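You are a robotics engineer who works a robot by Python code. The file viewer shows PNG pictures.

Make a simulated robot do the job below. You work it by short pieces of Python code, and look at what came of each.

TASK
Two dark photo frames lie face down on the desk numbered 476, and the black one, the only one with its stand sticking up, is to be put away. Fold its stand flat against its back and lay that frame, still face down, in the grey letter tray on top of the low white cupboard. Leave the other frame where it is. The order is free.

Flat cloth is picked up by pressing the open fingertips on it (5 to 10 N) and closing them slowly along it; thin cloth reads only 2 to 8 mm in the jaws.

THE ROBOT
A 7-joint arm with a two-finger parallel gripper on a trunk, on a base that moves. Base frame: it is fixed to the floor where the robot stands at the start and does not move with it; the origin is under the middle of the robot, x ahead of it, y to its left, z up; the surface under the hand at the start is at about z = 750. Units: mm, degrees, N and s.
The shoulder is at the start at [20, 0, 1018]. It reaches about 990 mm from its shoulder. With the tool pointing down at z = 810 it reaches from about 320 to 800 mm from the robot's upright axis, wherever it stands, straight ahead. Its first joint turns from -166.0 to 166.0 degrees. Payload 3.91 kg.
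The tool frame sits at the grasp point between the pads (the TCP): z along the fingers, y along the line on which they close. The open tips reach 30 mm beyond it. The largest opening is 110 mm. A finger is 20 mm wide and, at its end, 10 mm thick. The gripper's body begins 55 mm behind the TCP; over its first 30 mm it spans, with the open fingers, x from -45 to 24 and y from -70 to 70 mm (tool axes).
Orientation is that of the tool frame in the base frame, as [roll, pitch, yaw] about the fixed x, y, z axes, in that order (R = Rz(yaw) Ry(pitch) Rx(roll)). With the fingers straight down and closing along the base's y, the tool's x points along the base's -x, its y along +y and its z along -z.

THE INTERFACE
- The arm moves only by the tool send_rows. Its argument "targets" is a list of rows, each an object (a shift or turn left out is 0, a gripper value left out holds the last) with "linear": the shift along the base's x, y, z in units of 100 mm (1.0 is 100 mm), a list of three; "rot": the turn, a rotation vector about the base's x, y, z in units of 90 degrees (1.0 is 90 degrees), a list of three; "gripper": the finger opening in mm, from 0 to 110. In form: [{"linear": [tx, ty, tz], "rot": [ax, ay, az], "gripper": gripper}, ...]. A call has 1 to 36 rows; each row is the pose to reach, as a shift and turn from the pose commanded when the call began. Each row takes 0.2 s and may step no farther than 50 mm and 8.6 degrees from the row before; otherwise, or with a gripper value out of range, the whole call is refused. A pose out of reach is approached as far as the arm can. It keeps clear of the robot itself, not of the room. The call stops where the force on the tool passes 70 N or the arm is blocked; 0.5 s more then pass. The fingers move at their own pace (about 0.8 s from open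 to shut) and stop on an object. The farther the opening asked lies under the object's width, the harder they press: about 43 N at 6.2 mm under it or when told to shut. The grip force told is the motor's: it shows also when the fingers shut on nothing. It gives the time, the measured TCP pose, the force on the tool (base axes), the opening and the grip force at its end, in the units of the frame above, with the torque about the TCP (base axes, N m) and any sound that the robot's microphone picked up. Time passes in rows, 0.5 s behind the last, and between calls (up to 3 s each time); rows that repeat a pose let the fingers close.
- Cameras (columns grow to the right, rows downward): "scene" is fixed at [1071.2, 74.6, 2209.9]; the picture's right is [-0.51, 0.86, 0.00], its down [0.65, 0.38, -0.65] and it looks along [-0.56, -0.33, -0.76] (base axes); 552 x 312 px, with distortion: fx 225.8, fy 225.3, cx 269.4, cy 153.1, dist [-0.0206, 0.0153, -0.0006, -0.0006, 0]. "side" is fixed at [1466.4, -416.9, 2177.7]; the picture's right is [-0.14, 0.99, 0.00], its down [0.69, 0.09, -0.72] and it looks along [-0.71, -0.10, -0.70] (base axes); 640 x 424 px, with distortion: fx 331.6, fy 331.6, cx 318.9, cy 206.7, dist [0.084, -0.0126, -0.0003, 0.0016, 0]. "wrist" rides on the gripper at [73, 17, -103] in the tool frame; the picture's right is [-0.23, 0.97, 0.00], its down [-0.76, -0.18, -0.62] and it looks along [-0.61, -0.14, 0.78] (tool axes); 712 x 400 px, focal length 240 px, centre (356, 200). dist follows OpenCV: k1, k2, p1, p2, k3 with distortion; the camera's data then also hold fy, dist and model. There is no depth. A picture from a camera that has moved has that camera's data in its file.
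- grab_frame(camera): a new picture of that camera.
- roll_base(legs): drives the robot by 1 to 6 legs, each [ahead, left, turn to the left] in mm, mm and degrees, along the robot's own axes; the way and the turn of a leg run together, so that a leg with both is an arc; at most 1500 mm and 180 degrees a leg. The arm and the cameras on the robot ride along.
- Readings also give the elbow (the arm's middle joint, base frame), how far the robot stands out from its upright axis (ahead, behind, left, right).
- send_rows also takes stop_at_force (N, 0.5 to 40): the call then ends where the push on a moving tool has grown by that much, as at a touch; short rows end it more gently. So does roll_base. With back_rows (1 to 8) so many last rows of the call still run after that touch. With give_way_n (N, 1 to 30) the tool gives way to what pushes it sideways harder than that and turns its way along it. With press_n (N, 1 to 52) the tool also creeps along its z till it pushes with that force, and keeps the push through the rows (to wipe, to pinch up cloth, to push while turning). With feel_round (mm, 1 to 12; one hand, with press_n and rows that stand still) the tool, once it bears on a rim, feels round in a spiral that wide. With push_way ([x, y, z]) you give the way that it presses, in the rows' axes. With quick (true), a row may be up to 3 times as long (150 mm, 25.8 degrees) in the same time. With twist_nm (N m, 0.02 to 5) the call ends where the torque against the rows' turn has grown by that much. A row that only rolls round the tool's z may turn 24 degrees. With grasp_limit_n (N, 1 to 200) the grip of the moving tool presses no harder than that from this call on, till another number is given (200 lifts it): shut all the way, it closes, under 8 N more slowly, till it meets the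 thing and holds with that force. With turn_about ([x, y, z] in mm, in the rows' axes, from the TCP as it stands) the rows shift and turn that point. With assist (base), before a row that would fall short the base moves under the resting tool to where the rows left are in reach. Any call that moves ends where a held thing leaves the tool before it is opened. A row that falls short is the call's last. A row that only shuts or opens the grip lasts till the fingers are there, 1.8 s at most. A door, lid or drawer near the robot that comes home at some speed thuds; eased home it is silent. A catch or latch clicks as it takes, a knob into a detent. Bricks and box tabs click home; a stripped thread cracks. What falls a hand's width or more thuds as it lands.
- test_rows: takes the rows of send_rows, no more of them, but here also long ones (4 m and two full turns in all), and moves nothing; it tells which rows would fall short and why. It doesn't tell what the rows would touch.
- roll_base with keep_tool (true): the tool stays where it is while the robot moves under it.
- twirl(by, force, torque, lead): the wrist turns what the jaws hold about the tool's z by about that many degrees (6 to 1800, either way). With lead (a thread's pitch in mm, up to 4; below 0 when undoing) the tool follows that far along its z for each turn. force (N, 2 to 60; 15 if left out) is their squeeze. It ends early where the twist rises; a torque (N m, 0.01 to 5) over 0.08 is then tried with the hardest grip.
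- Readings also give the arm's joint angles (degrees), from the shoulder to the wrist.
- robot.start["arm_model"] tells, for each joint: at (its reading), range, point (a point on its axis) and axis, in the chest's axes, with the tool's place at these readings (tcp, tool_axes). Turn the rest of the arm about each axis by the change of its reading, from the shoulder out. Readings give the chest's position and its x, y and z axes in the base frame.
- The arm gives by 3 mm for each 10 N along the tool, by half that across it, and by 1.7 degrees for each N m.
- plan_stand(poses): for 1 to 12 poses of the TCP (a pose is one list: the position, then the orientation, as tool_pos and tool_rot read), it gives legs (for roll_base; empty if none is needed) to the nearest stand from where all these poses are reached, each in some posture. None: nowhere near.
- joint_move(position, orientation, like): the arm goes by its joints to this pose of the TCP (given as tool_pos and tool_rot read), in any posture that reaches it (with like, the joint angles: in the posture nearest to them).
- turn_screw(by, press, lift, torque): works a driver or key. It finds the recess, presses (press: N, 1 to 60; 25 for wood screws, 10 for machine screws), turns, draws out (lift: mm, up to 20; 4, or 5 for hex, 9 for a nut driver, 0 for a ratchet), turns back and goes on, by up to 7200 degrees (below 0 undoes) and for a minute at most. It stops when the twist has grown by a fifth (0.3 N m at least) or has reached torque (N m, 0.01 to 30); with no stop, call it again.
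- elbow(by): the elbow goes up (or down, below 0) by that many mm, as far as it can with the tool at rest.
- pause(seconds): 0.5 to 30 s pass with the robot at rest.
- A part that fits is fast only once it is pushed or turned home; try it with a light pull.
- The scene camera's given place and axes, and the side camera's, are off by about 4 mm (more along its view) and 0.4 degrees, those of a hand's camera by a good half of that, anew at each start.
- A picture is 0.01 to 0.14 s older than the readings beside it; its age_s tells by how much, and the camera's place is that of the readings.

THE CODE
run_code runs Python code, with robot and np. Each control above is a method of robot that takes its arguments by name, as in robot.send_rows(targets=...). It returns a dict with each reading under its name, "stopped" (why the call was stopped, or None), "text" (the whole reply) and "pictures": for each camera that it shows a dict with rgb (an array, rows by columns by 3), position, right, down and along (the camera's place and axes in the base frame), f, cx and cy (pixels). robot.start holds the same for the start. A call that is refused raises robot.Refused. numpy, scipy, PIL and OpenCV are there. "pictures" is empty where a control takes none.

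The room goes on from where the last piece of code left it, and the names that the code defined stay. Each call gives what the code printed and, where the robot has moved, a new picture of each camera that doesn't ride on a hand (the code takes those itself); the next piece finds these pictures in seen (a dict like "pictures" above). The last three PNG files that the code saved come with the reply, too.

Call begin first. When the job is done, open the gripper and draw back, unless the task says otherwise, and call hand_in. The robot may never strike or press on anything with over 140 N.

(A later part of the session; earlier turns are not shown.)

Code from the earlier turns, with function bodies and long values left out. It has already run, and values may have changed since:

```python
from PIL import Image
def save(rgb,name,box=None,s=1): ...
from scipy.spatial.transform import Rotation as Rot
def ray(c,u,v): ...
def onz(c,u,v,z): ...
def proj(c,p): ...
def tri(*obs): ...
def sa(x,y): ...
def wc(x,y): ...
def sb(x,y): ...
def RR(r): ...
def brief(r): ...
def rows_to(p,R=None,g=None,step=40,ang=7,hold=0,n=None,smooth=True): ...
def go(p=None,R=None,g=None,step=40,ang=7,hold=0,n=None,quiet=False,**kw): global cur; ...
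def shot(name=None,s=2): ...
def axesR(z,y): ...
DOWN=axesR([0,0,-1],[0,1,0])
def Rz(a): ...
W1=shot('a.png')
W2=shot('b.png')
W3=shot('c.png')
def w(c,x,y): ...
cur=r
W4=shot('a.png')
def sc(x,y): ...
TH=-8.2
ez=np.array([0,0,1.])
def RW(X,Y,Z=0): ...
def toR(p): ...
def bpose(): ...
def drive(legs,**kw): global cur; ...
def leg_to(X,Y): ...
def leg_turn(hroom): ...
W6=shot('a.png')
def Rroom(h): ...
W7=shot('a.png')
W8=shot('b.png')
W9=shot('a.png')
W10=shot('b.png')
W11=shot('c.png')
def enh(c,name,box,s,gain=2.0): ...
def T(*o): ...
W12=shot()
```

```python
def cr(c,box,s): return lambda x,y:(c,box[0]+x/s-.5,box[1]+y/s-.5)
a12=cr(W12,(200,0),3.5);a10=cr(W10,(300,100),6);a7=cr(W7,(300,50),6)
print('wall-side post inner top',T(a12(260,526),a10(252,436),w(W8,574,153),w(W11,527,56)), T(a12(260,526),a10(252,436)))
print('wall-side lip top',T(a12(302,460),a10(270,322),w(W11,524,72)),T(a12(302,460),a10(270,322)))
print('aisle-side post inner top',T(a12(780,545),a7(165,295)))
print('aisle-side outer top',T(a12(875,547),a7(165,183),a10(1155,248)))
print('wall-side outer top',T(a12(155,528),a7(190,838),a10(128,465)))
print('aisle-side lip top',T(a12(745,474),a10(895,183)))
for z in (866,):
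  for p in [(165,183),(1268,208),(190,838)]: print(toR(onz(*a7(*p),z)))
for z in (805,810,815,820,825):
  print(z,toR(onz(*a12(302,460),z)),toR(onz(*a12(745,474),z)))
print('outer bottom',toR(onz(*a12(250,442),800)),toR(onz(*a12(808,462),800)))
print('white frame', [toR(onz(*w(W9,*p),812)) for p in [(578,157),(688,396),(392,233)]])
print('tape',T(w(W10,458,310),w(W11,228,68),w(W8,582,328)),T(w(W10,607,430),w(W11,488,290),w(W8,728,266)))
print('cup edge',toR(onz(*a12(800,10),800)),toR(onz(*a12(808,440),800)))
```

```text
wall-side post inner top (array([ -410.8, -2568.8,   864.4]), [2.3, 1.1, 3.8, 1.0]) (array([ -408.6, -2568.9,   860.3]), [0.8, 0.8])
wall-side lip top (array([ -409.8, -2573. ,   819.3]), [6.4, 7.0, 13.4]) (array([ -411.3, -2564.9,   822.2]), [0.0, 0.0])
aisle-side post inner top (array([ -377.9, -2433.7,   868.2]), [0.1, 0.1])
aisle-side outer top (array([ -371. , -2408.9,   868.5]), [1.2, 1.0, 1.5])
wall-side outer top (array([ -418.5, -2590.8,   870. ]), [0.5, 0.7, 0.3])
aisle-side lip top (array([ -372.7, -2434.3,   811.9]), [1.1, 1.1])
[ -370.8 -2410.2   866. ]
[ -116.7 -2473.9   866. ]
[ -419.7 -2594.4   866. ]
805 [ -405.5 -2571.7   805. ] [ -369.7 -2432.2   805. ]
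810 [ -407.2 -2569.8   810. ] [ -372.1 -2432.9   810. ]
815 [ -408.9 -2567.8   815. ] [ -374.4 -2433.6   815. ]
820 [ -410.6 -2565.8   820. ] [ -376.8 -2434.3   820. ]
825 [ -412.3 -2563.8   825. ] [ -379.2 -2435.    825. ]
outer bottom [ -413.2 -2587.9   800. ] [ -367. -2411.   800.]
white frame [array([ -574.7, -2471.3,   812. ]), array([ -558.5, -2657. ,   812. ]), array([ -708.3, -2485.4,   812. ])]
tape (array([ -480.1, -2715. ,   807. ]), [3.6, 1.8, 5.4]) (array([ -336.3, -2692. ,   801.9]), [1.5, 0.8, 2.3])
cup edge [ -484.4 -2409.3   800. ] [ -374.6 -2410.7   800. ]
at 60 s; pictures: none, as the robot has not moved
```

```python
go(RW(-380,-2400,1120),Rroom(-45))
go(RW(-335,-2280,1150),Rroom(-90))
drive([leg_to(-170,-1300)])
drive([leg_to(-170,100)])
drive([leg_turn(0)])
drive([leg_to(0,280)])
```

```text
{'stopped': None, 'time': 61.6, 'tool_pos': [-717.6, -2320.6, 1116.7], 'tool_rot': [180.0, 0.0, 126.6], 'wrist_force': [0.3, -0.1, -0.5], 'torque': [0.02, -0.05, 0.01], 'gripper_width': 110.0, 'finger_force': 0.0, 'joint angles': [32.4, 7.7, 28.9, 98.6, -4.0, 74.7, -46.7]}
   ["joints allow a turn about the tool's z of: [220.0, -130.0]"]
{'stopped': None, 'time': 63.5, 'tool_pos': [-653.1, -2204.3, 1151.2], 'tool_rot': [179.8, -0.1, 81.6], 'wrist_force': [-0.3, -1.0, -1.1], 'torque': [0.05, 0.01, 0.0], 'gripper_width': 110.0, 'finger_force': 0.0, 'joint angles': [35.9, -14.8, 29.2, 114.0, 7.5, 79.1, -8.0]}
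   ["joints allow a turn about the tool's z of: [40.0, -170.0]"]
{'stopped': None, 'time': 71.4, 'tool_pos': [-397.4, -1640.8, 1151.6], 'tool_rot': [179.8, -0.1, 80.7], 'wrist_force': [0.4, 0.1, -0.1], 'torque': [-0.03, -0.03, -0.02], 'gripper_width': 110.0, 'finger_force': 0.0, 'joint angles': [35.8, -14.8, 29.2, 114.0, 7.5, 79.2, -8.1]}
base [ -340.7 -1271.4   -98.7] room [ -155.9 -1307. ] -90.5 out [420.0, 315.0, 371.0, 373.0]
{'stopped': None, 'time': 89.2, 'tool_pos': [-211.0, -270.0, 1152.3], 'tool_rot': [179.8, -0.1, 78.9], 'wrist_force': [-0.4, 0.8, 0.5], 'torque': [0.01, -0.03, 0.02], 'gripper_width': 110.0, 'finger_force': 0.0, 'joint angles': [35.7, -14.9, 29.1, 114.0, 7.5, 79.3, -8.1]}
base [-136.8   93.  -100.6] room [-148.7   72.5] -92.4 out [421.0, 316.0, 372.0, 373.0]
{'stopped': None, 'time': 99.6, 'tool_pos': [230.5, 41.2, 1150.8], 'tool_rot': [179.8, -0.1, 170.8], 'wrist_force': [0.1, 0.1, -0.3], 'torque': [-0.02, 0.04, 0.01], 'gripper_width': 110.0, 'finger_force': 0.1, 'joint angles': [35.7, -14.9, 29.1, 114.0, 7.5, 79.3, -8.1]}
base [-141.5  101.7   -8.1] room [-154.6   80.5] 0.1 out [420.0, 331.0, 373.0, 371.0]
{'stopped': None, 'time': 103.4, 'tool_pos': [413.8, 219.3, 1150.1], 'tool_rot': [179.8, -0.1, 171.1], 'wrist_force': [-0.8, 0.7, 0.4], 'torque': [-0.03, 0.0, 0.01], 'gripper_width': 110.0, 'finger_force': 0.1, 'joint angles': [35.7, -14.9, 29.1, 114.1, 7.5, 79.2, -8.1]}
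base [ 42.7 271.8  -8.1] room [  3.5 275.1] 0.1 out [420.0, 327.0, 373.0, 372.0]
at 103 s; pictures: scene, side
```

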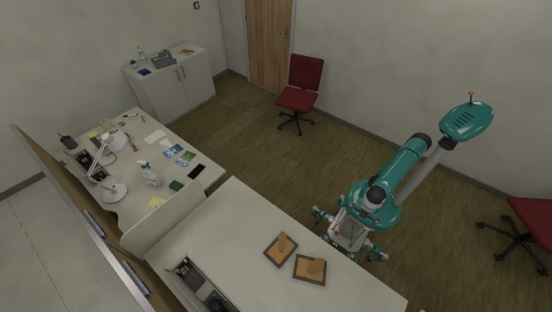

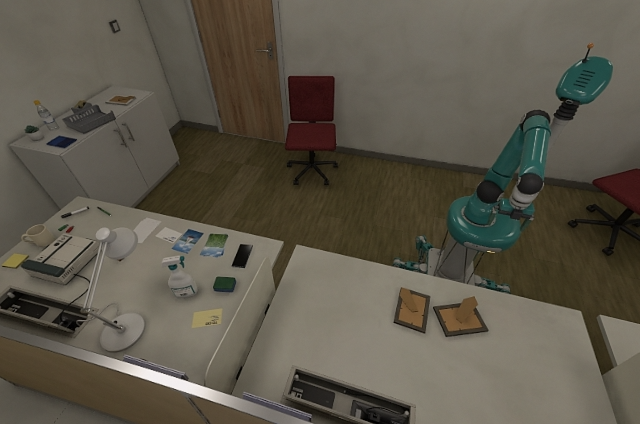

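```python
def hd(a): return np.array([np.cos(np.radians(a)),np.sin(np.radians(a)),0])
def jm(p,R,like=None):
    global cur
    kw={} if like is None else {'like':list(map(float,like))}
    cur=robot.joint_move(position=list(map(float,p)),orientation=list(map(float,R.as_euler('xyz',degrees=True))),**kw)
    brief(cur);return cur
def graspR(h,al):
    u=hd(h);a=np.radians(al)
    return axesR(-(u*np.cos(a)+ez*np.sin(a)),-u*np.sin(a)+ez*np.cos(a))
H=np.array([666.7,102.6,760.])
u=hd(138);v=hd(48)
jm([480,200,1080],Rz(-8)*DOWN,like=[0,0,0,105,0,75,0])
go(H+u*50-v*60+ez*170,Rz(48)*DOWN)
V1=shot('a.png')
go(H+u*120+ez*230,Rz(20)*DOWN)
f45=u*np.cos(np.pi/4)+ez*np.sin(np.pi/4)
RG=graspR(138,45)
pre=H+f45*215-v*10
print(pre)
print(robot.test_rows(targets=rows_to(pre,RG))['text'])
```

```text
{'stopped': None, 'time': 105.3, 'tool_pos': [480.4, 199.4, 1080.5], 'tool_rot': [-179.7, 0.0, 171.8], 'wrist_force': [0.0, -0.3, 0.0], 'torque': [0.01, 0.0, -0.01], 'gripper_width': 110.0, 'finger_force': 0.0, 'joint angles': [18.4, -0.3, 16.8, 112.2, -0.1, 68.1, -1.5]}
{'stopped': None, 'time': 107.7, 'tool_pos': [589.0, 91.5, 929.4], 'tool_rot': [179.5, 0.0, -131.8], 'wrist_force': [-0.2, 0.0, 0.2], 'torque': [0.01, 0.0, -0.01], 'gripper_width': 110.0, 'finger_force': 0.1, 'joint angles': [24.9, 28.5, 17.8, 98.4, -10.0, 55.2, -59.6]}
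   ["joints allow a turn about the tool's z of: [280.0, -150.0]"]
{'stopped': None, 'time': 109.3, 'tool_pos': [577.7, 183.8, 990.2], 'tool_rot': [-179.8, 0.0, -159.8], 'wrist_force': [0.5, 0.2, 0.8], 'torque': [0.0, 0.04, 0.04], 'gripper_width': 110.0, 'finger_force': 0.0, 'joint angles': [14.4, 18.9, 15.4, 102.3, -5.9, 59.5, -25.1]}
   ["joints allow a turn about the tool's z of: [210.0, -190.0]"]
[547.  196.9 912. ]
every row is in reach
at 109 s; pictures: scene, side, a.png
```

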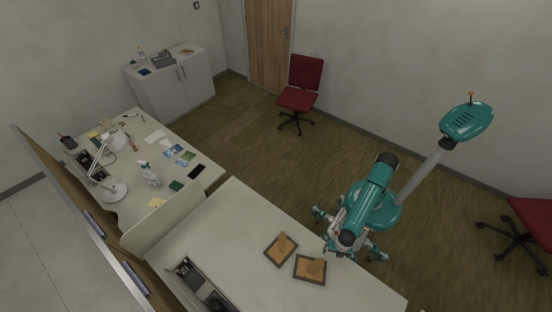

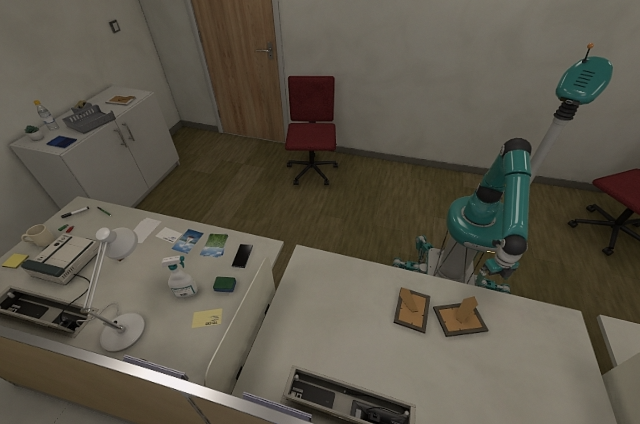

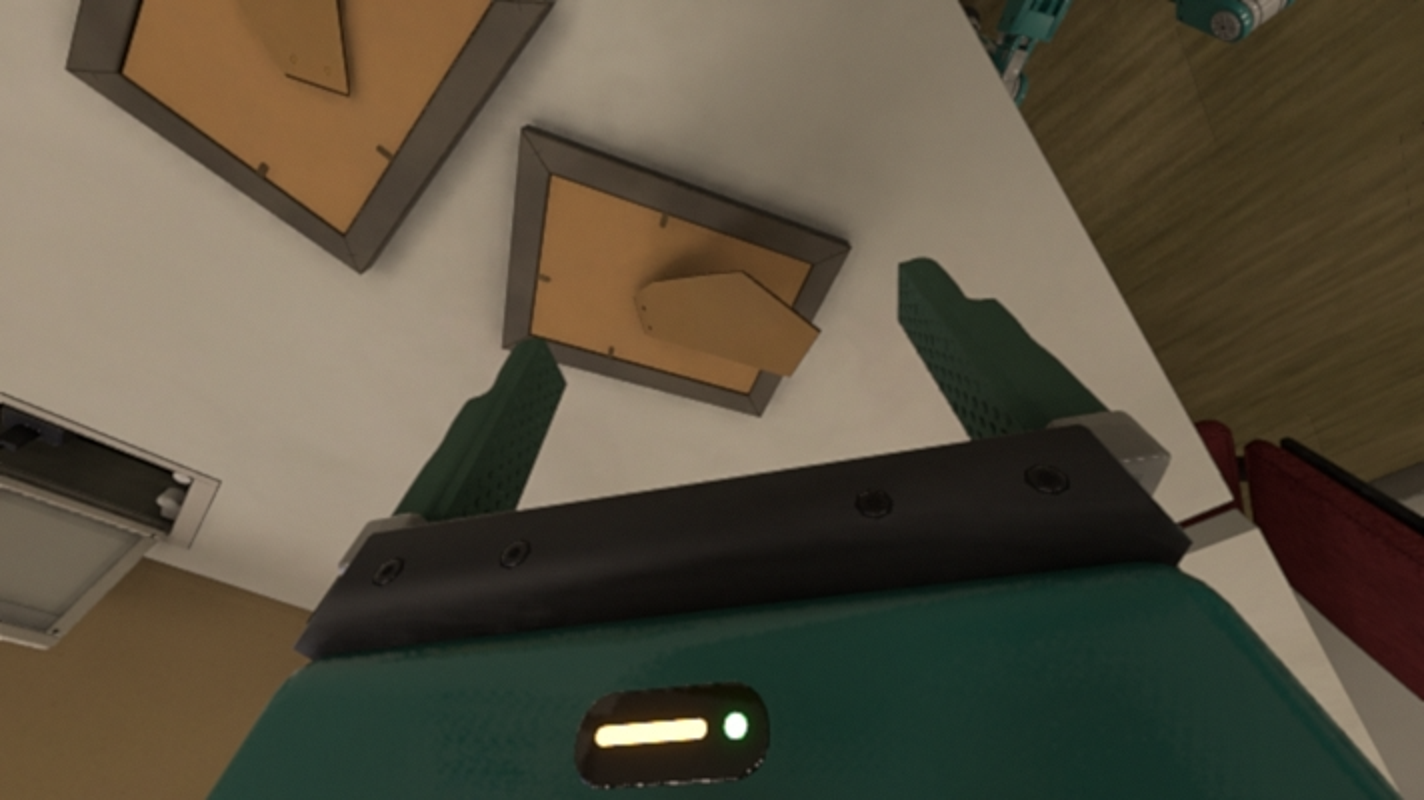

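```python
go(pre,RG,g=60,hold=2)
V2=shot('a.png')
go(pre+ez*50+v*40,RG,hold=2)
V3=shot('b.png')
def mark(c,pts,name,box=None,s=2,gain=1.0):
    from PIL import ImageDraw
    im=Image.fromarray(np.clip(c['rgb']*float(gain),0,255).astype(np.uint8))
    if box is None: box=(0,0,im.width,im.height)
    im=im.crop(box);im=im.resize((int(im.width*s),int(im.height*s)),Image.BICUBIC)
    d=ImageDraw.Draw(im)
    for p in pts:
        q=(proj(c,p)+.5-np.array(box[:2]))*s
        d.ellipse([q[0]-3,q[1]-3,q[0]+3,q[1]+3],outline=(255,0,0))
    im.save(name)
old=[(619,-6.6,756),(751,32,756),(697,208,760),(568,171,758),(596.6,110.1,819.3),(592.2,149.8,842.1),(624.9,162,829.9)]
mark(V1,old,'c.png',(240,50,440,220),6,1.3)
```

```text
{'stopped': None, 'time': 114.6, 'tool_pos': [547.2, 196.7, 912.4], 'tool_rot': [135.1, -0.2, 48.0], 'wrist_force': [-0.8, -1.0, -0.2], 'torque': [-0.02, -0.05, 0.0], 'gripper_width': 60.0, 'finger_force': 0.0, 'joint angles': [-75.0, 36.1, -71.4, 133.7, 20.5, 1.2, 121.2]}
   ['mean force: [0.32, -0.18, 0.06]', "joints allow a turn about the tool's z of: [190.0, -360.0]"]
{'stopped': None, 'time': 115.6, 'tool_pos': [575.8, 229.0, 961.9], 'tool_rot': [135.1, -0.2, 48.0], 'wrist_force': [-0.5, 0.1, -0.5], 'torque': [0.0, -0.01, 0.0], 'gripper_width': 60.0, 'finger_force': 0.0, 'joint angles': [-82.7, 38.6, -79.5, 127.1, 21.1, 12.4, 122.0]}
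   ['mean force: [0.18, 0.02, 0.53]', "joints allow a turn about the tool's z of: [90.0, -360.0]"]
at 116 s; pictures: scene, side, a.png, b.png, c.png
```

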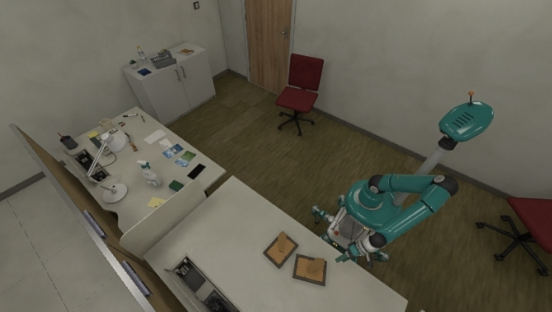

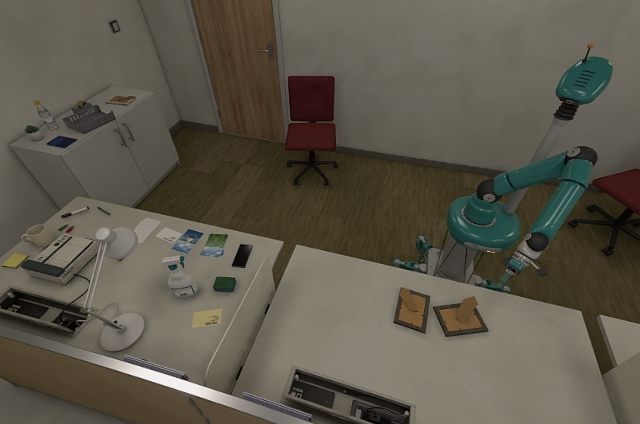

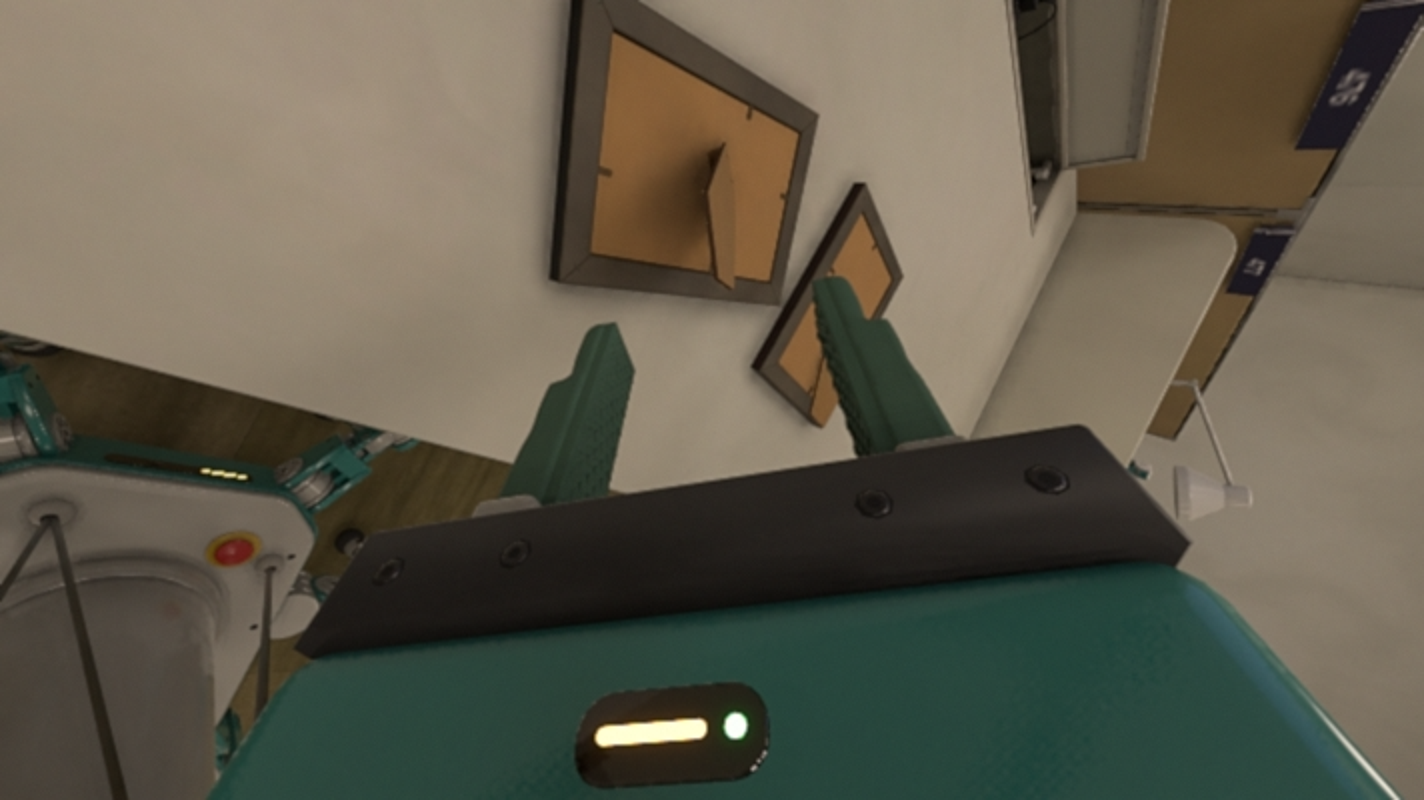

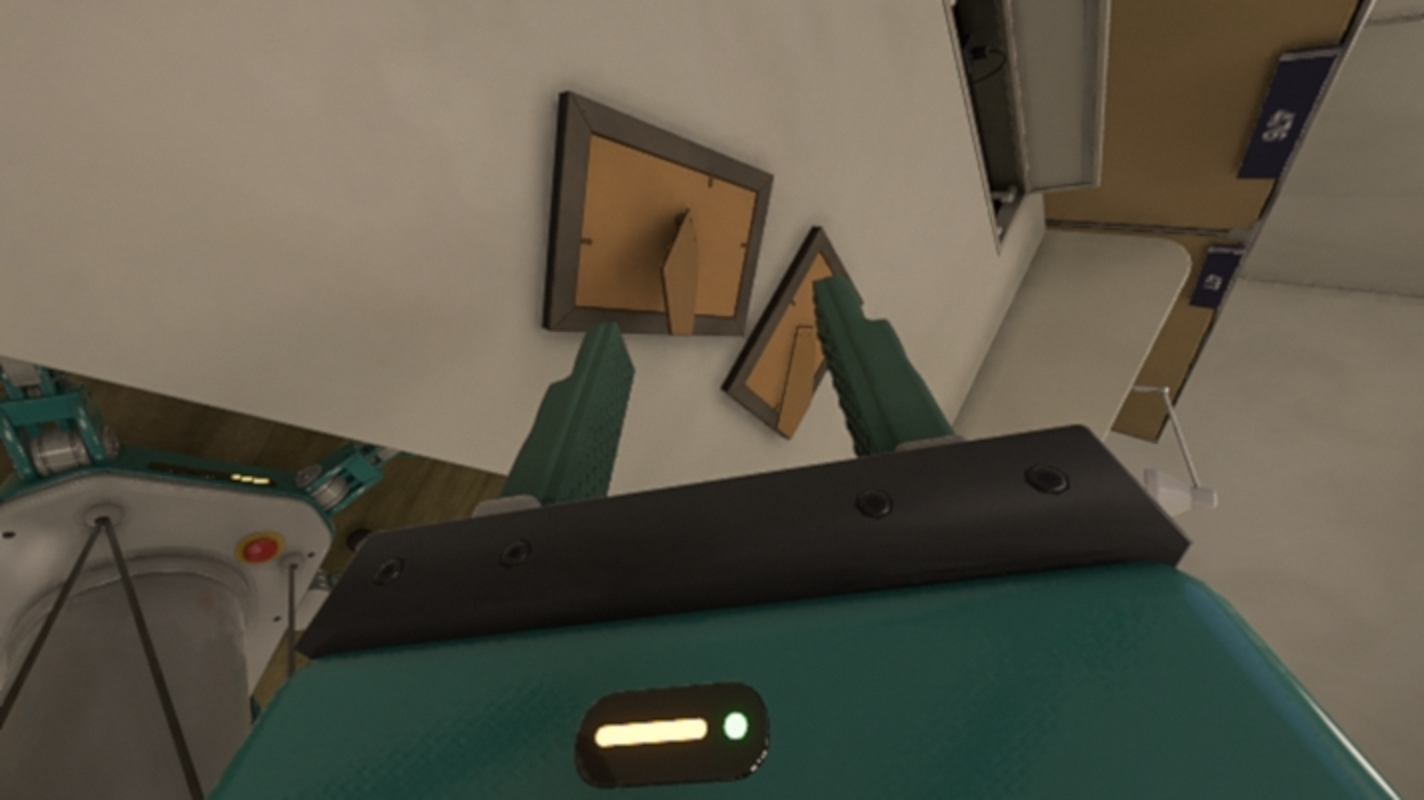

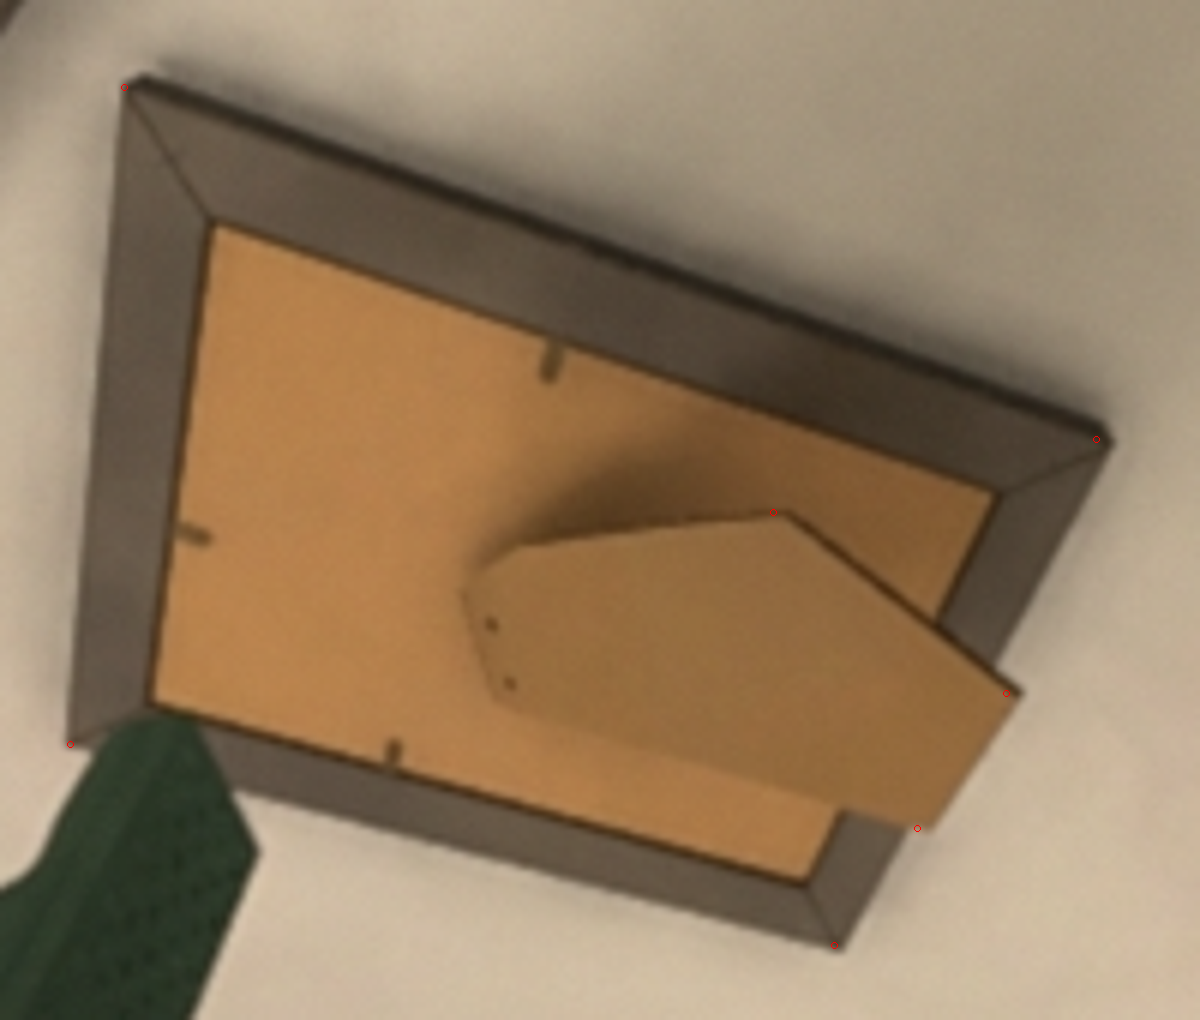

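```python
print(cur['elbow'],cur['stands out'])
mark(V2,old,'a.png',(260,0,420,165),7,1.4)
mark(V3,old,'b.png',(260,35,400,180),8,1.4)
```

```text
[168.2, 493.3, 1309.5] [580.0, 327.0, 373.0, 372.0]
at 116 s; pictures: a.png, b.png
```

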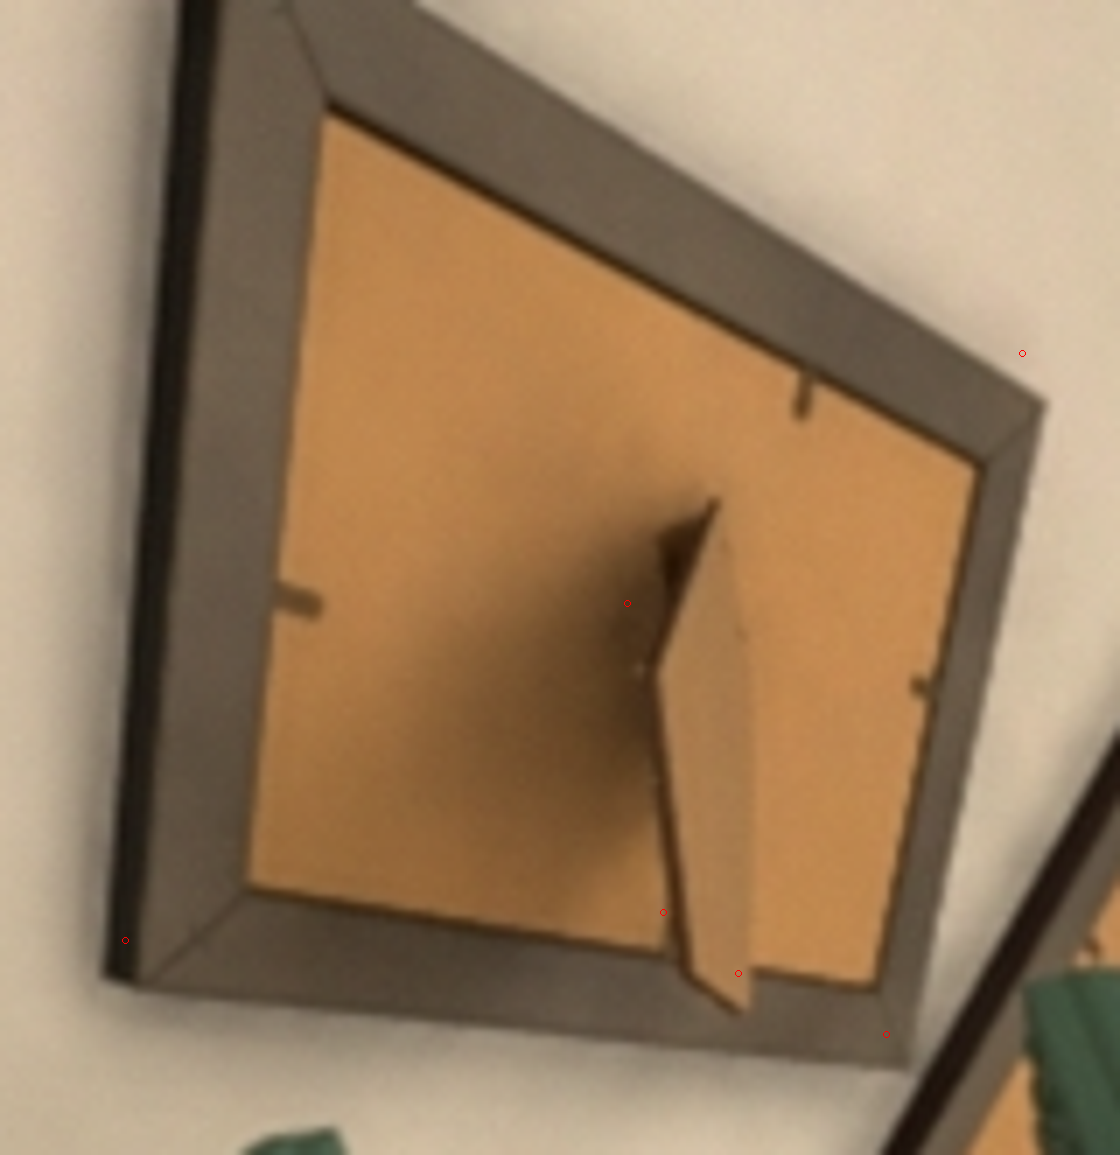

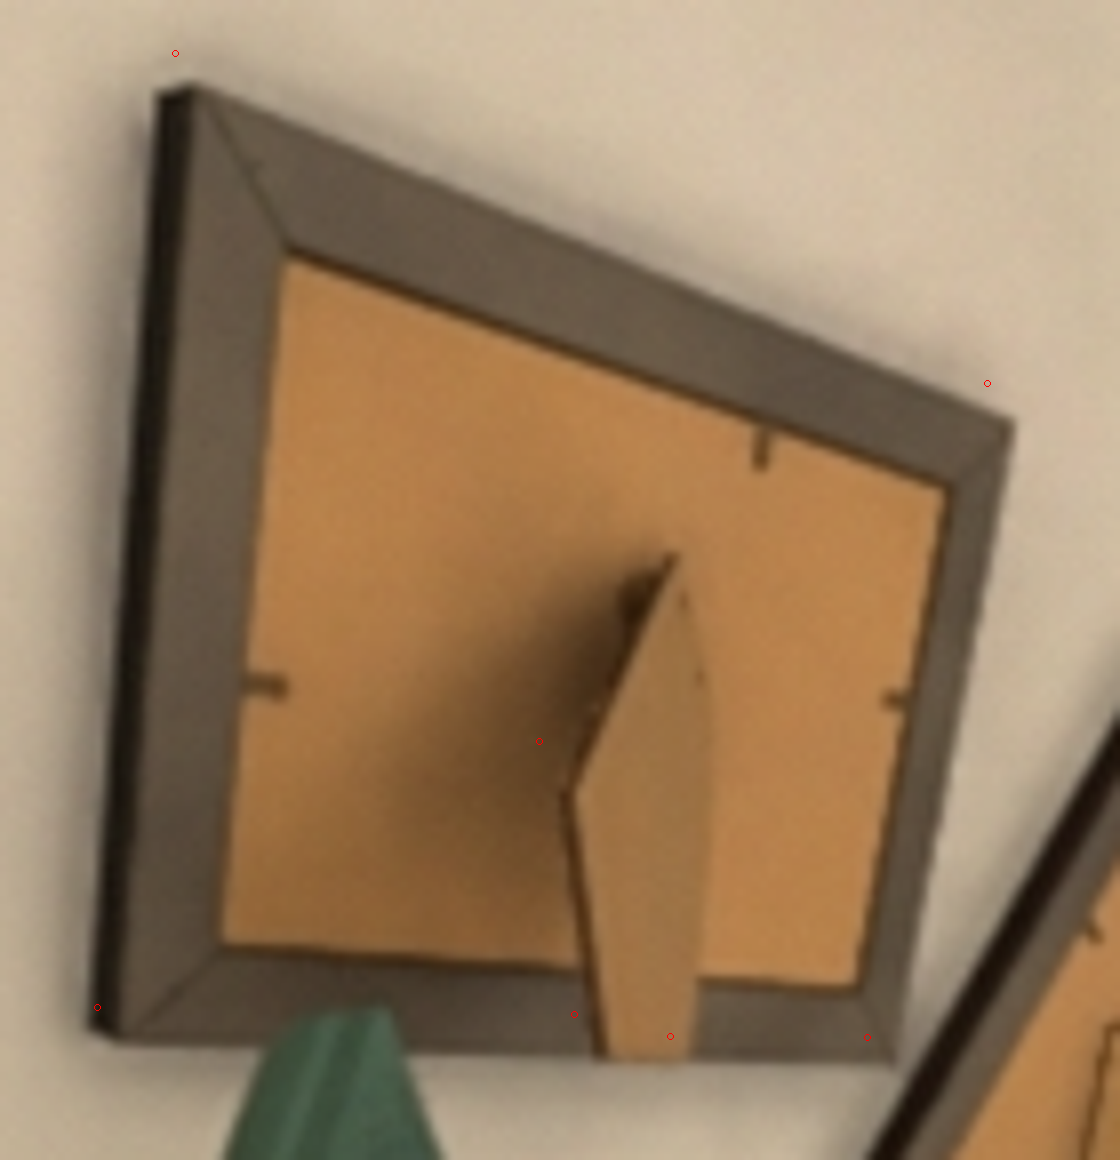

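```python
from scipy.optimize import least_squares
cW1=cr(W1,(290,60),6);cW4=cr(W4,(360,0),5);cV1=cr(V1,(240,50),6);cV2=cr(V2,(260,0),7);cV3=cr(V3,(260,35),8)
obs={
'NR':[cW1(90,482),cW4(78,512),w(W2,491,85),w(W3,710,18),cV1(125,90),cV2(906,1070),cV3(895,1063)],
'FR':[cW1(360,848),cW4(277,918),w(W2,645,300),w(W3,818,266),cV1(67,746),cV2(1047,403),cV3(1016,422)],
'FL':[cW1(955,587),cW4(965,631),w(W2,931,147),w(W3,1169,96),cV1(841,952),cV3(198,84)],
'NL':[cW1(793,82),cW4(940,34),cV1(1113,445),cV2(137,989),cV3(120,1043)],
'iNR':[cW1(181,506),cW4(168,545),w(W2,539,99),w(W3,758,37),cV1(212,220),cV2(880,992),cV3(860,990)],
'iFR':[cW1(378,792),cW4(309,857),w(W2,650,268),w(W3,833,229),cV1(149,703),cV2(982,462),cV3(951,484)],
'iFL':[cW1(889,560),cW4(889,606),w(W2,892,134),w(W3,1130,81),cV1(807,885),cV2(326,100),cV3(286,246)],
'iNL':[cW1(752,193),cW4(856,175),cV1(1001,491),cV2(245,887),cV3(219,946)],
'a':[cW1(557,382),cW4(729,346),cV1(786,514),cV2(752,1012),],
'tip':[cW1(775,360),cW4(1077,274),cV1(1021,695),cV2(694,975)],
'c':[cW1(832,477),cW4(1043,450),cV1(932,830),cV2(659,675),cV3(576,795)],
'r1':[cW1(509,580),cW4(503,624),w(W2,703,140),w(W3,932,84),cV1(491,624),cV2(742,632),cV3(700,677)],
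'r2':[cW1(554,605),w(W2,726,156),w(W3,952,102),cV1(510,684),cV2(725,550),cV3(684,600)],
'e1':[w(W2,687,143),w(W3,911,87),cV1(463,595),cW4(467,618)],
'e2':[w(W2,730,168),w(W3,947,118),cV1(497,702),cV2(720,500),cV3(678,555)],
}
names=list(obs)
ses2=[id(V1),id(V2),id(V3)]
def corr(c,x,shift=None):
    Rm=np.c_[c['right'],c['down'],c['along']]
    R2=Rm@Rot.from_rotvec(np.radians(x[:3])).as_matrix()
    d=dict(c);d['position']=np.array(c['position'])+Rm@x[3:6]+(0 if shift is None else shift)
    d['right'],d['down'],d['along']=R2.T
    d['f']=c['f']*(1+x[6]/100)
    return d
def res(x):
    r=[];pts=x[10:].reshape(-1,3)
    for n,p in zip(names,pts):
        for c,uu,vv in obs[n]:
            cc=corr(c,x,None if id(c) in ses2 else x[7:10])
            r+=list((proj(cc,p)-[uu,vv])/0.5)
    r+=list(x[:3]/0.3)+list(x[3:6]/2.5)+[x[6]/0.5]+list(x[7:10]/[3,3,1.5])
    r+=list((pts[:4,2]-pts[:4,2].mean())/0.3)+list((pts[4:8,2]-pts[4:8,2].mean())/0.3)
    return np.array(r)
x0=np.r_[np.zeros(10),np.concatenate([tri(*obs[n])[0] for n in names])]
sol=least_squares(res,x0,loss='soft_l1')
X=sol.x;np.set_printoptions(precision=2)
print(X[:10],np.sqrt(np.mean(res(X)**2))*0.5)
PT=dict(zip(names,X[10:].reshape(-1,3)))
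for n in names: print(n,PT[n],[np.round(np.linalg.norm(proj(corr(c,X,None if id(c) in ses2 else X[7:10]),PT[n])-[uu,vv]),1) for c,uu,vv in obs[n]])
def plane(ps):
    ps=np.array(ps);m=ps.mean(0);n=np.linalg.svd(ps-m)[2][2];n=n*np.sign(n[2]);return m,n,np.degrees(np.arccos(n[2])),np.degrees(np.arctan2(-n[1],-n[0])),(ps-m)@n
print(plane([PT[k] for k in ['a','tip','c']]))
print(plane([PT[k] for k in ['a','tip','c','r1','r2','e1','e2']]))
print(np.linalg.norm(PT['NR']-PT['FR']),np.linalg.norm(PT['NR']-PT['NL']),np.linalg.norm(PT['FL']-PT['FR']),np.linalg.norm(PT['FL']-PT['NL']))
```

```text
[ 0.02 -0.11 -0.15 -0.88 -2.08 -0.83 -0.41  0.05 -1.4   2.65] 0.5336229672879412
NR [615.95  -8.75 760.78] [np.float64(0.8), np.float64(0.9), np.float64(0.8), np.float64(1.6), np.float64(0.8), np.float64(0.7), np.float64(0.9)]
FR [746.8   29.05 760.79] [np.float64(0.5), np.float64(0.5), np.float64(1.2), np.float64(0.1), np.float64(0.4), np.float64(0.6), np.float64(0.8)]
FL [695.33 208.05 760.96] [np.float64(2.7), np.float64(0.8), np.float64(1.0), np.float64(1.1), np.float64(0.5), np.float64(0.9)]
NL [564.76 170.08 760.76] [np.float64(0.4), np.float64(0.2), np.float64(0.1), np.float64(1.6), np.float64(0.4)]
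iNR [627.31  11.27 760.33] [np.float64(0.9), np.float64(0.5), np.float64(1.4), np.float64(0.7), np.float64(0.1), np.float64(0.9), np.float64(0.8)]
iFR [726.8   39.77 760.2 ] [np.float64(1.0), np.float64(0.2), np.float64(0.6), np.float64(0.7), np.float64(0.3), np.float64(0.3), np.float64(1.2)]
iFL [684.19 188.   760.27] [np.float64(0.7), np.float64(0.8), np.float64(0.7), np.float64(0.4), np.float64(0.1), np.float64(0.3), np.float64(1.1)]
iNL [585.11 159.38 760.19] [np.float64(0.6), np.float64(0.3), np.float64(0.7), np.float64(1.1), np.float64(0.3)]
a [594.44 108.81 820.32] [np.float64(0.7), np.float64(0.6), np.float64(0.6), np.float64(0.5)]
tip [588.95 147.24 845.16] [np.float64(1.3), np.float64(0.4), np.float64(0.5), np.float64(0.8)]
c [621.05 159.12 833.19] [np.float64(0.4), np.float64(0.2), np.float64(0.7), np.float64(0.8), np.float64(0.8)]
r1 [663.54  90.06 767.21] [np.float64(0.8), np.float64(0.4), np.float64(0.6), np.float64(0.8), np.float64(0.4), np.float64(0.2), np.float64(0.7)]
r2 [673.23 100.25 767.33] [np.float64(0.9), np.float64(0.5), np.float64(0.6), np.float64(0.4), np.float64(0.7), np.float64(0.9)]
e1 [662.93  81.92 763.01] [np.float64(0.5), np.float64(0.6), np.float64(0.6), np.float64(0.7)]
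e2 [681.23 101.   761.82] [np.float64(0.7), np.float64(0.8), np.float64(0.6), np.float64(0.1), np.float64(0.8)]
(array([601.48, 138.39, 832.89]), array([ 0.45, -0.44,  0.78]), np.float64(38.99522355139578), np.float64(135.9031905409004), array([-0., -0., -0.]))
(array([640.77, 112.63, 794.  ]), array([ 0.47, -0.44,  0.77]), np.float64(40.01253223272981), np.float64(136.9340581822738), array([ 0.07, -0.36,  0.34,  0.08,  0.25,  0.15, -0.54]))
136.19444609528898 186.00888267917486 186.2510408308882 135.97864241199449
at 116 s; pictures: none, as the robot has not moved
```

```python
XC=X[:7].copy()
def shotc(name=None,s=2):
    return corr(shot(name,s),XC)
H=(PT['e1']+PT['e2'])/2
u=hd(136.6);v=hd(46.6);al=np.radians(40)
f=u*np.cos(al)+ez*np.sin(al);nrm=-u*np.sin(al)+ez*np.cos(al)
H=H+nrm*((np.mean([PT[k] for k in ['a','tip','c']],0)-H)@nrm)
for k in ['a','tip','c']: print(k,(PT[k]-H)@np.c_[f,v,nrm])
RG=graspR(136.6,40)
def G(s,t=-10,n=-1.3): return H+f*s+v*t+nrm*n
go(G(200),RG,g=40,hold=2)
go(G(170),RG,hold=2,step=15)
V4=shotc()
mark(V4,[PT[k] for k in ['a','tip','c','e1','e2','NL','FR','NR']],'a.png',(250,0,480,260),4.5,1.5)
# gripper features in tool coordinates
def intool(c,x,y,z):
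    o,d=ray(c,x/2-.5,y/2-.5);Rm=RR(cur).as_matrix();o=Rm.T@(o-np.array(cur['tool_pos']));d=Rm.T@d
    return o+d*(z-o[2])/d[2]
for p in [(372,533),(1088,425)]: print(intool(V4,*p,-55))
for p in [(541,338),(566,384),(899,263),(899,318)]: print(intool(V4,*p,30))
```

```text
a [ 89.57 -40.74   0.15]
tip [128.81 -16.58  -0.36]
c [109.5   14.1    0.21]
{'stopped': None, 'time': 117.0, 'tool_pos': [550.9, 187.2, 886.9], 'tool_rot': [130.2, 0.3, 46.5], 'wrist_force': [0.7, 0.2, -0.4], 'torque': [0.0, -0.02, 0.01], 'gripper_width': 40.4, 'finger_force': 0.0, 'joint angles': [-71.7, 42.5, -66.8, 134.3, 24.9, -5.7, 122.8]}
   ['mean force: [-0.1, -0.14, -0.05]', "joints allow a turn about the tool's z of: [100.0, -360.0]"]
{'stopped': None, 'time': 117.9, 'tool_pos': [572.0, 174.2, 870.5], 'tool_rot': [129.5, 0.0, 46.3], 'wrist_force': [0.3, -0.2, 0.5], 'torque': [-0.01, 0.02, -0.02], 'gripper_width': 40.4, 'finger_force': 0.1, 'joint angles': [-64.7, 44.0, -61.6, 131.2, 24.6, -8.3, 123.0]}
   ['mean force: [-0.04, 0.04, -0.15]', "joints allow a turn about the tool's z of: [100.0, -360.0]"]
[ 23.35 -54.13 -55.  ]
[ 22.68  55.97 -55.  ]
[ 10.15 -56.26  30.  ]
[ -8.9  -56.02  30.  ]
[10.  56.3 30. ]
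[-8.41 56.47 30.  ]
at 118 s; pictures: scene, side, a.png
```

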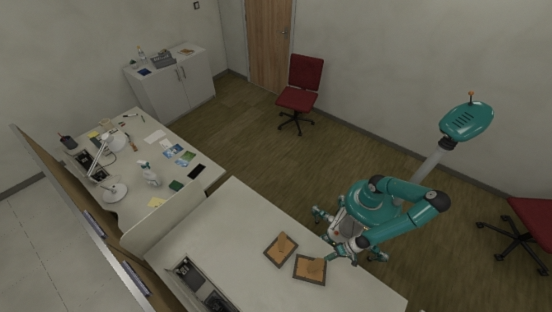

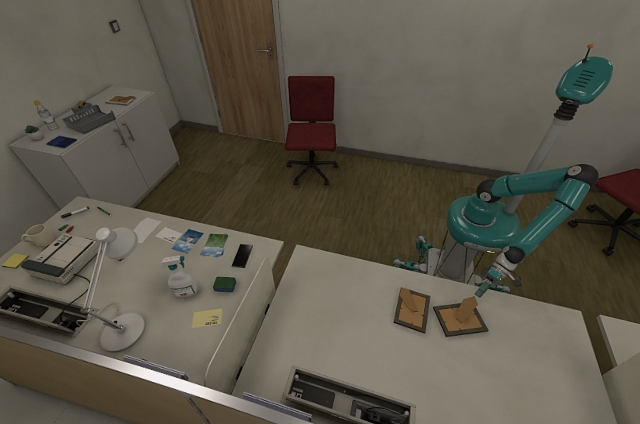

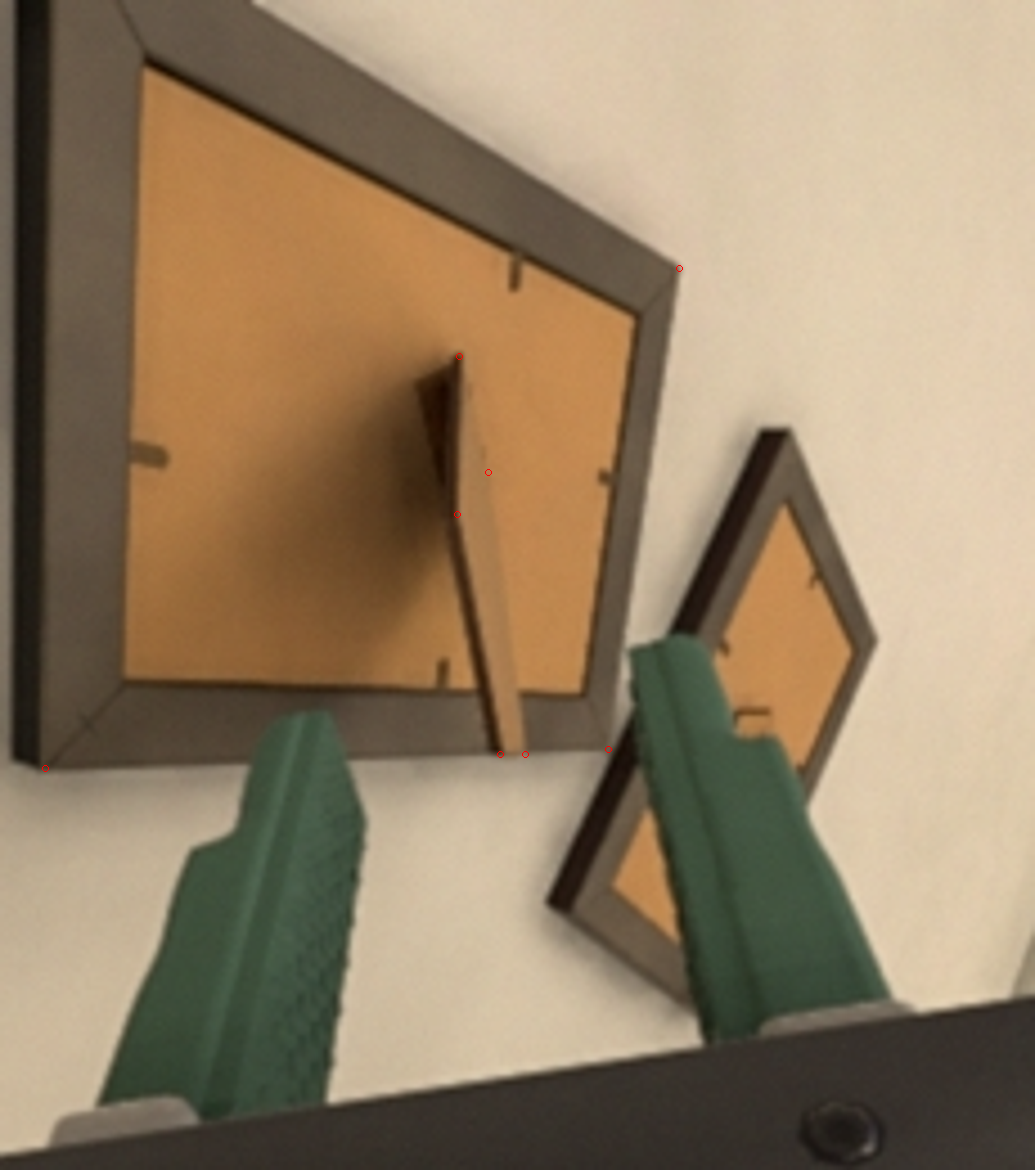

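```python
def err(p,R):
    print('err pos',np.array(cur['tool_pos'])-p,'rot',np.degrees((RR(cur)*R.inv()).as_rotvec()))
def settle(p,R,tol=0.8,k=3):
    for i in range(k):
        e=np.linalg.norm(np.array(cur['tool_pos'])-p);a=np.degrees((RR(cur)*R.inv()).magnitude())
        if e<tol and a<0.3: break
        go(p,R,hold=2,quiet=True)
    err(p,R)
err(G(170),RG)
go(G(122,n=-1.8),RG,step=8,hold=2,stop_at_force=4)
settle(G(122,n=-1.8),RG)
V5=shotc()
mark(V5,[PT[k] for k in ['a','tip','c','e1','e2','NL','FR','NR']],'a.png',(230,0,480,260),4.5,1.5)
```

```text
err pos [ 1.89  0.08 -0.41] rot [-0.34 -0.36 -0.3 ]
{'stopped': None, 'time': 120.3, 'tool_pos': [595.6, 149.0, 841.3], 'tool_rot': [129.9, -0.1, 46.8], 'wrist_force': [0.3, -0.4, 1.2], 'torque': [0.01, -0.02, 0.01], 'gripper_width': 40.4, 'finger_force': 0.0, 'joint angles': [-53.4, 45.7, -53.2, 126.6, 22.3, -11.9, 123.0]}
   ['mean force: [-0.06, -0.32, 0.19]', "joints allow a turn about the tool's z of: [100.0, -360.0]"]
err pos [-0.4  -0.67  0.62] rot [0.42 0.01 0.2 ]
at 123 s; pictures: scene, side, a.png
```

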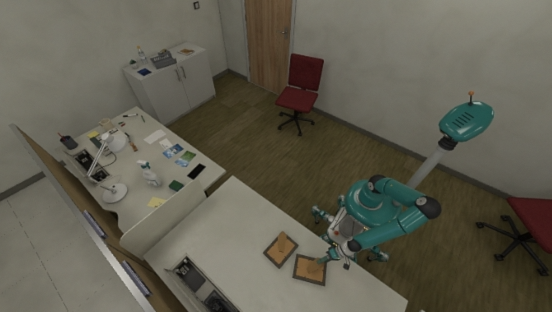

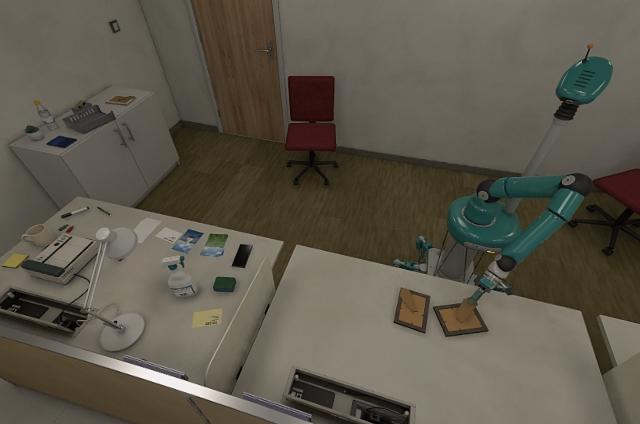

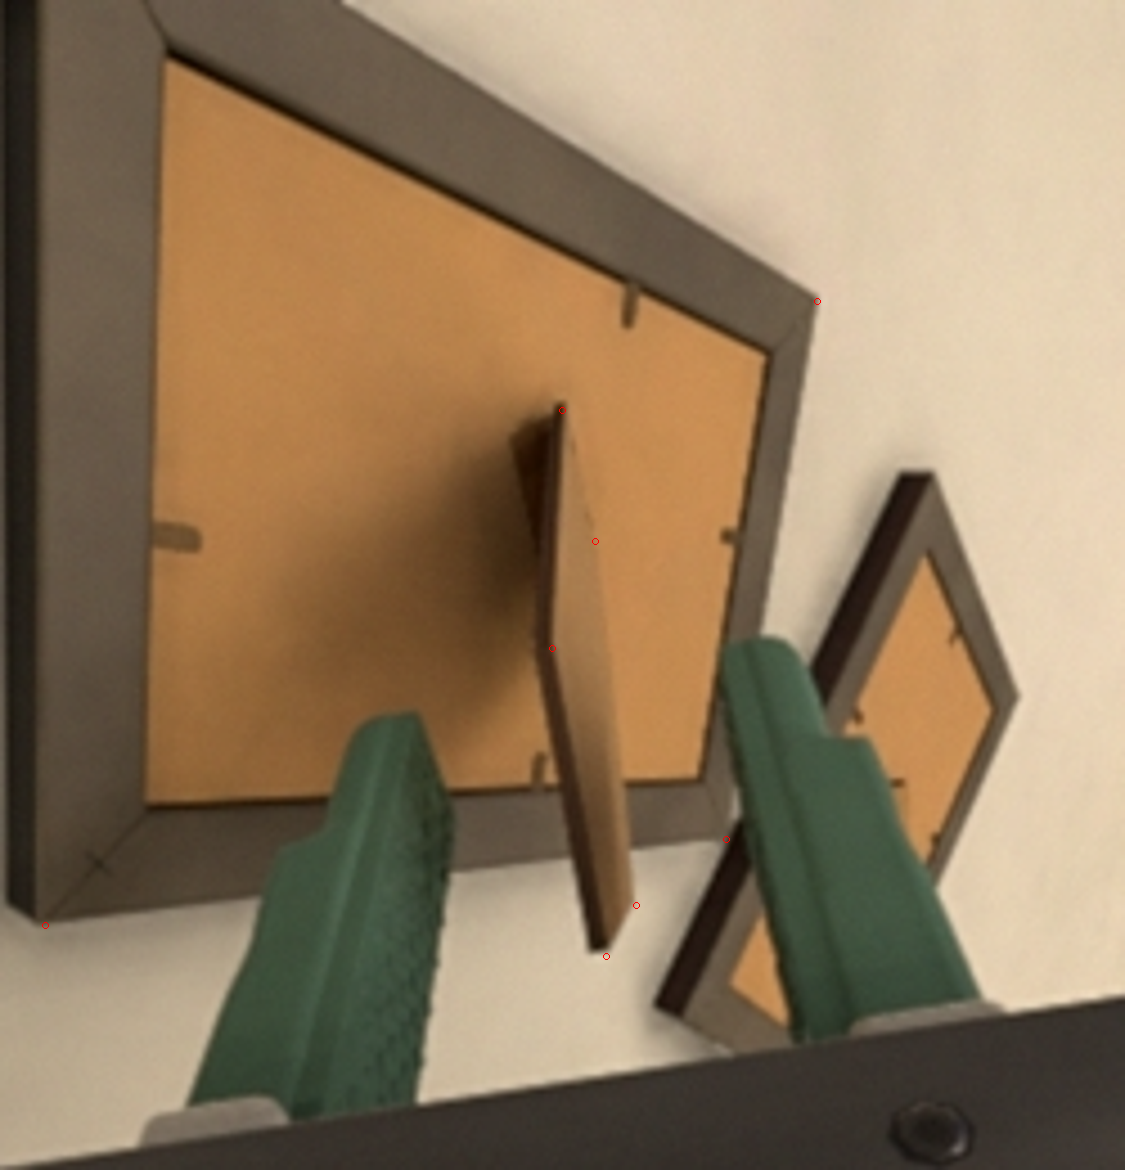

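```python
def grip(g,n=1,**kw):
    global cur
    cur=robot.send_rows(targets=[{'gripper':float(g)}]*n,**kw);brief(cur);return cur
def rel(d,n,hold=2,**kw):
    global cur
    d=np.array(d,float)
    rows=[{'linear':list(map(float,d*i/n/100))} for i in list(range(1,n+1))+[n]*hold]
    cur=robot.send_rows(targets=rows,**kw);brief(cur);return cur
grip(12,3)
grip(0,6,grasp_limit_n=30)
Pg=np.array(cur['tool_pos']);Rg=RR(cur)
V6=shotc()
FRP=[PT[k] for k in ['e1','e2','NL','FR','NR','iNL','iFR','iFL','iNR']]
mark(V6,FRP,'a.png',(210,0,480,260),4,1.5)
rel([0,0,8],6)
V7=shotc()
def held(pts):
    return [np.array(cur['tool_pos'])+(RR(cur)*Rg.inv()).apply(p-Pg) for p in pts]
mark(V7,held(FRP),'b.png',(210,0,480,260),4,1.5)
```

```text
{'stopped': None, 'time': 124.2, 'tool_pos': [596.3, 148.3, 840.3], 'tool_rot': [130.3, -0.3, 46.8], 'wrist_force': [0.5, 0.0, 0.5], 'torque': [0.01, -0.01, 0.01], 'gripper_width': 12.4, 'finger_force': 0.0, 'joint angles': [-53.4, 46.3, -53.5, 126.5, 18.1, -11.5, 127.4]}
   ['mean force: [-0.27, 0.18, 0.01]', "joints allow a turn about the tool's z of: [110.0, -360.0]"]
{'stopped': None, 'time': 126.0, 'tool_pos': [596.4, 148.3, 840.6], 'tool_rot': [130.1, -0.2, 46.8], 'wrist_force': [0.4, -0.6, 2.2], 'torque': [-0.05, -0.21, 0.01], 'gripper_width': 1.9, 'finger_force': 26.8, 'joint angles': [-53.7, 46.5, -53.8, 126.5, 18.4, -11.6, 127.5]}
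   ['mean force: [-0.21, -0.19, 1.63]', "joints allow a turn about the tool's z of: [110.0, -360.0]"]
{'stopped': None, 'time': 127.7, 'tool_pos': [595.5, 149.0, 846.2], 'tool_rot': [130.6, -0.1, 46.7], 'wrist_force': [0.4, -0.3, -1.7], 'torque': [0.1, 0.11, -0.01], 'gripper_width': 1.9, 'finger_force': 26.4, 'joint angles': [-54.0, 45.5, -54.4, 126.6, 18.1, -10.5, 126.8]}
   ['mean force: [0.29, -0.04, -1.37]', "joints allow a turn about the tool's z of: [110.0, -360.0]"]
at 128 s; pictures: scene, side, a.png, b.png
```

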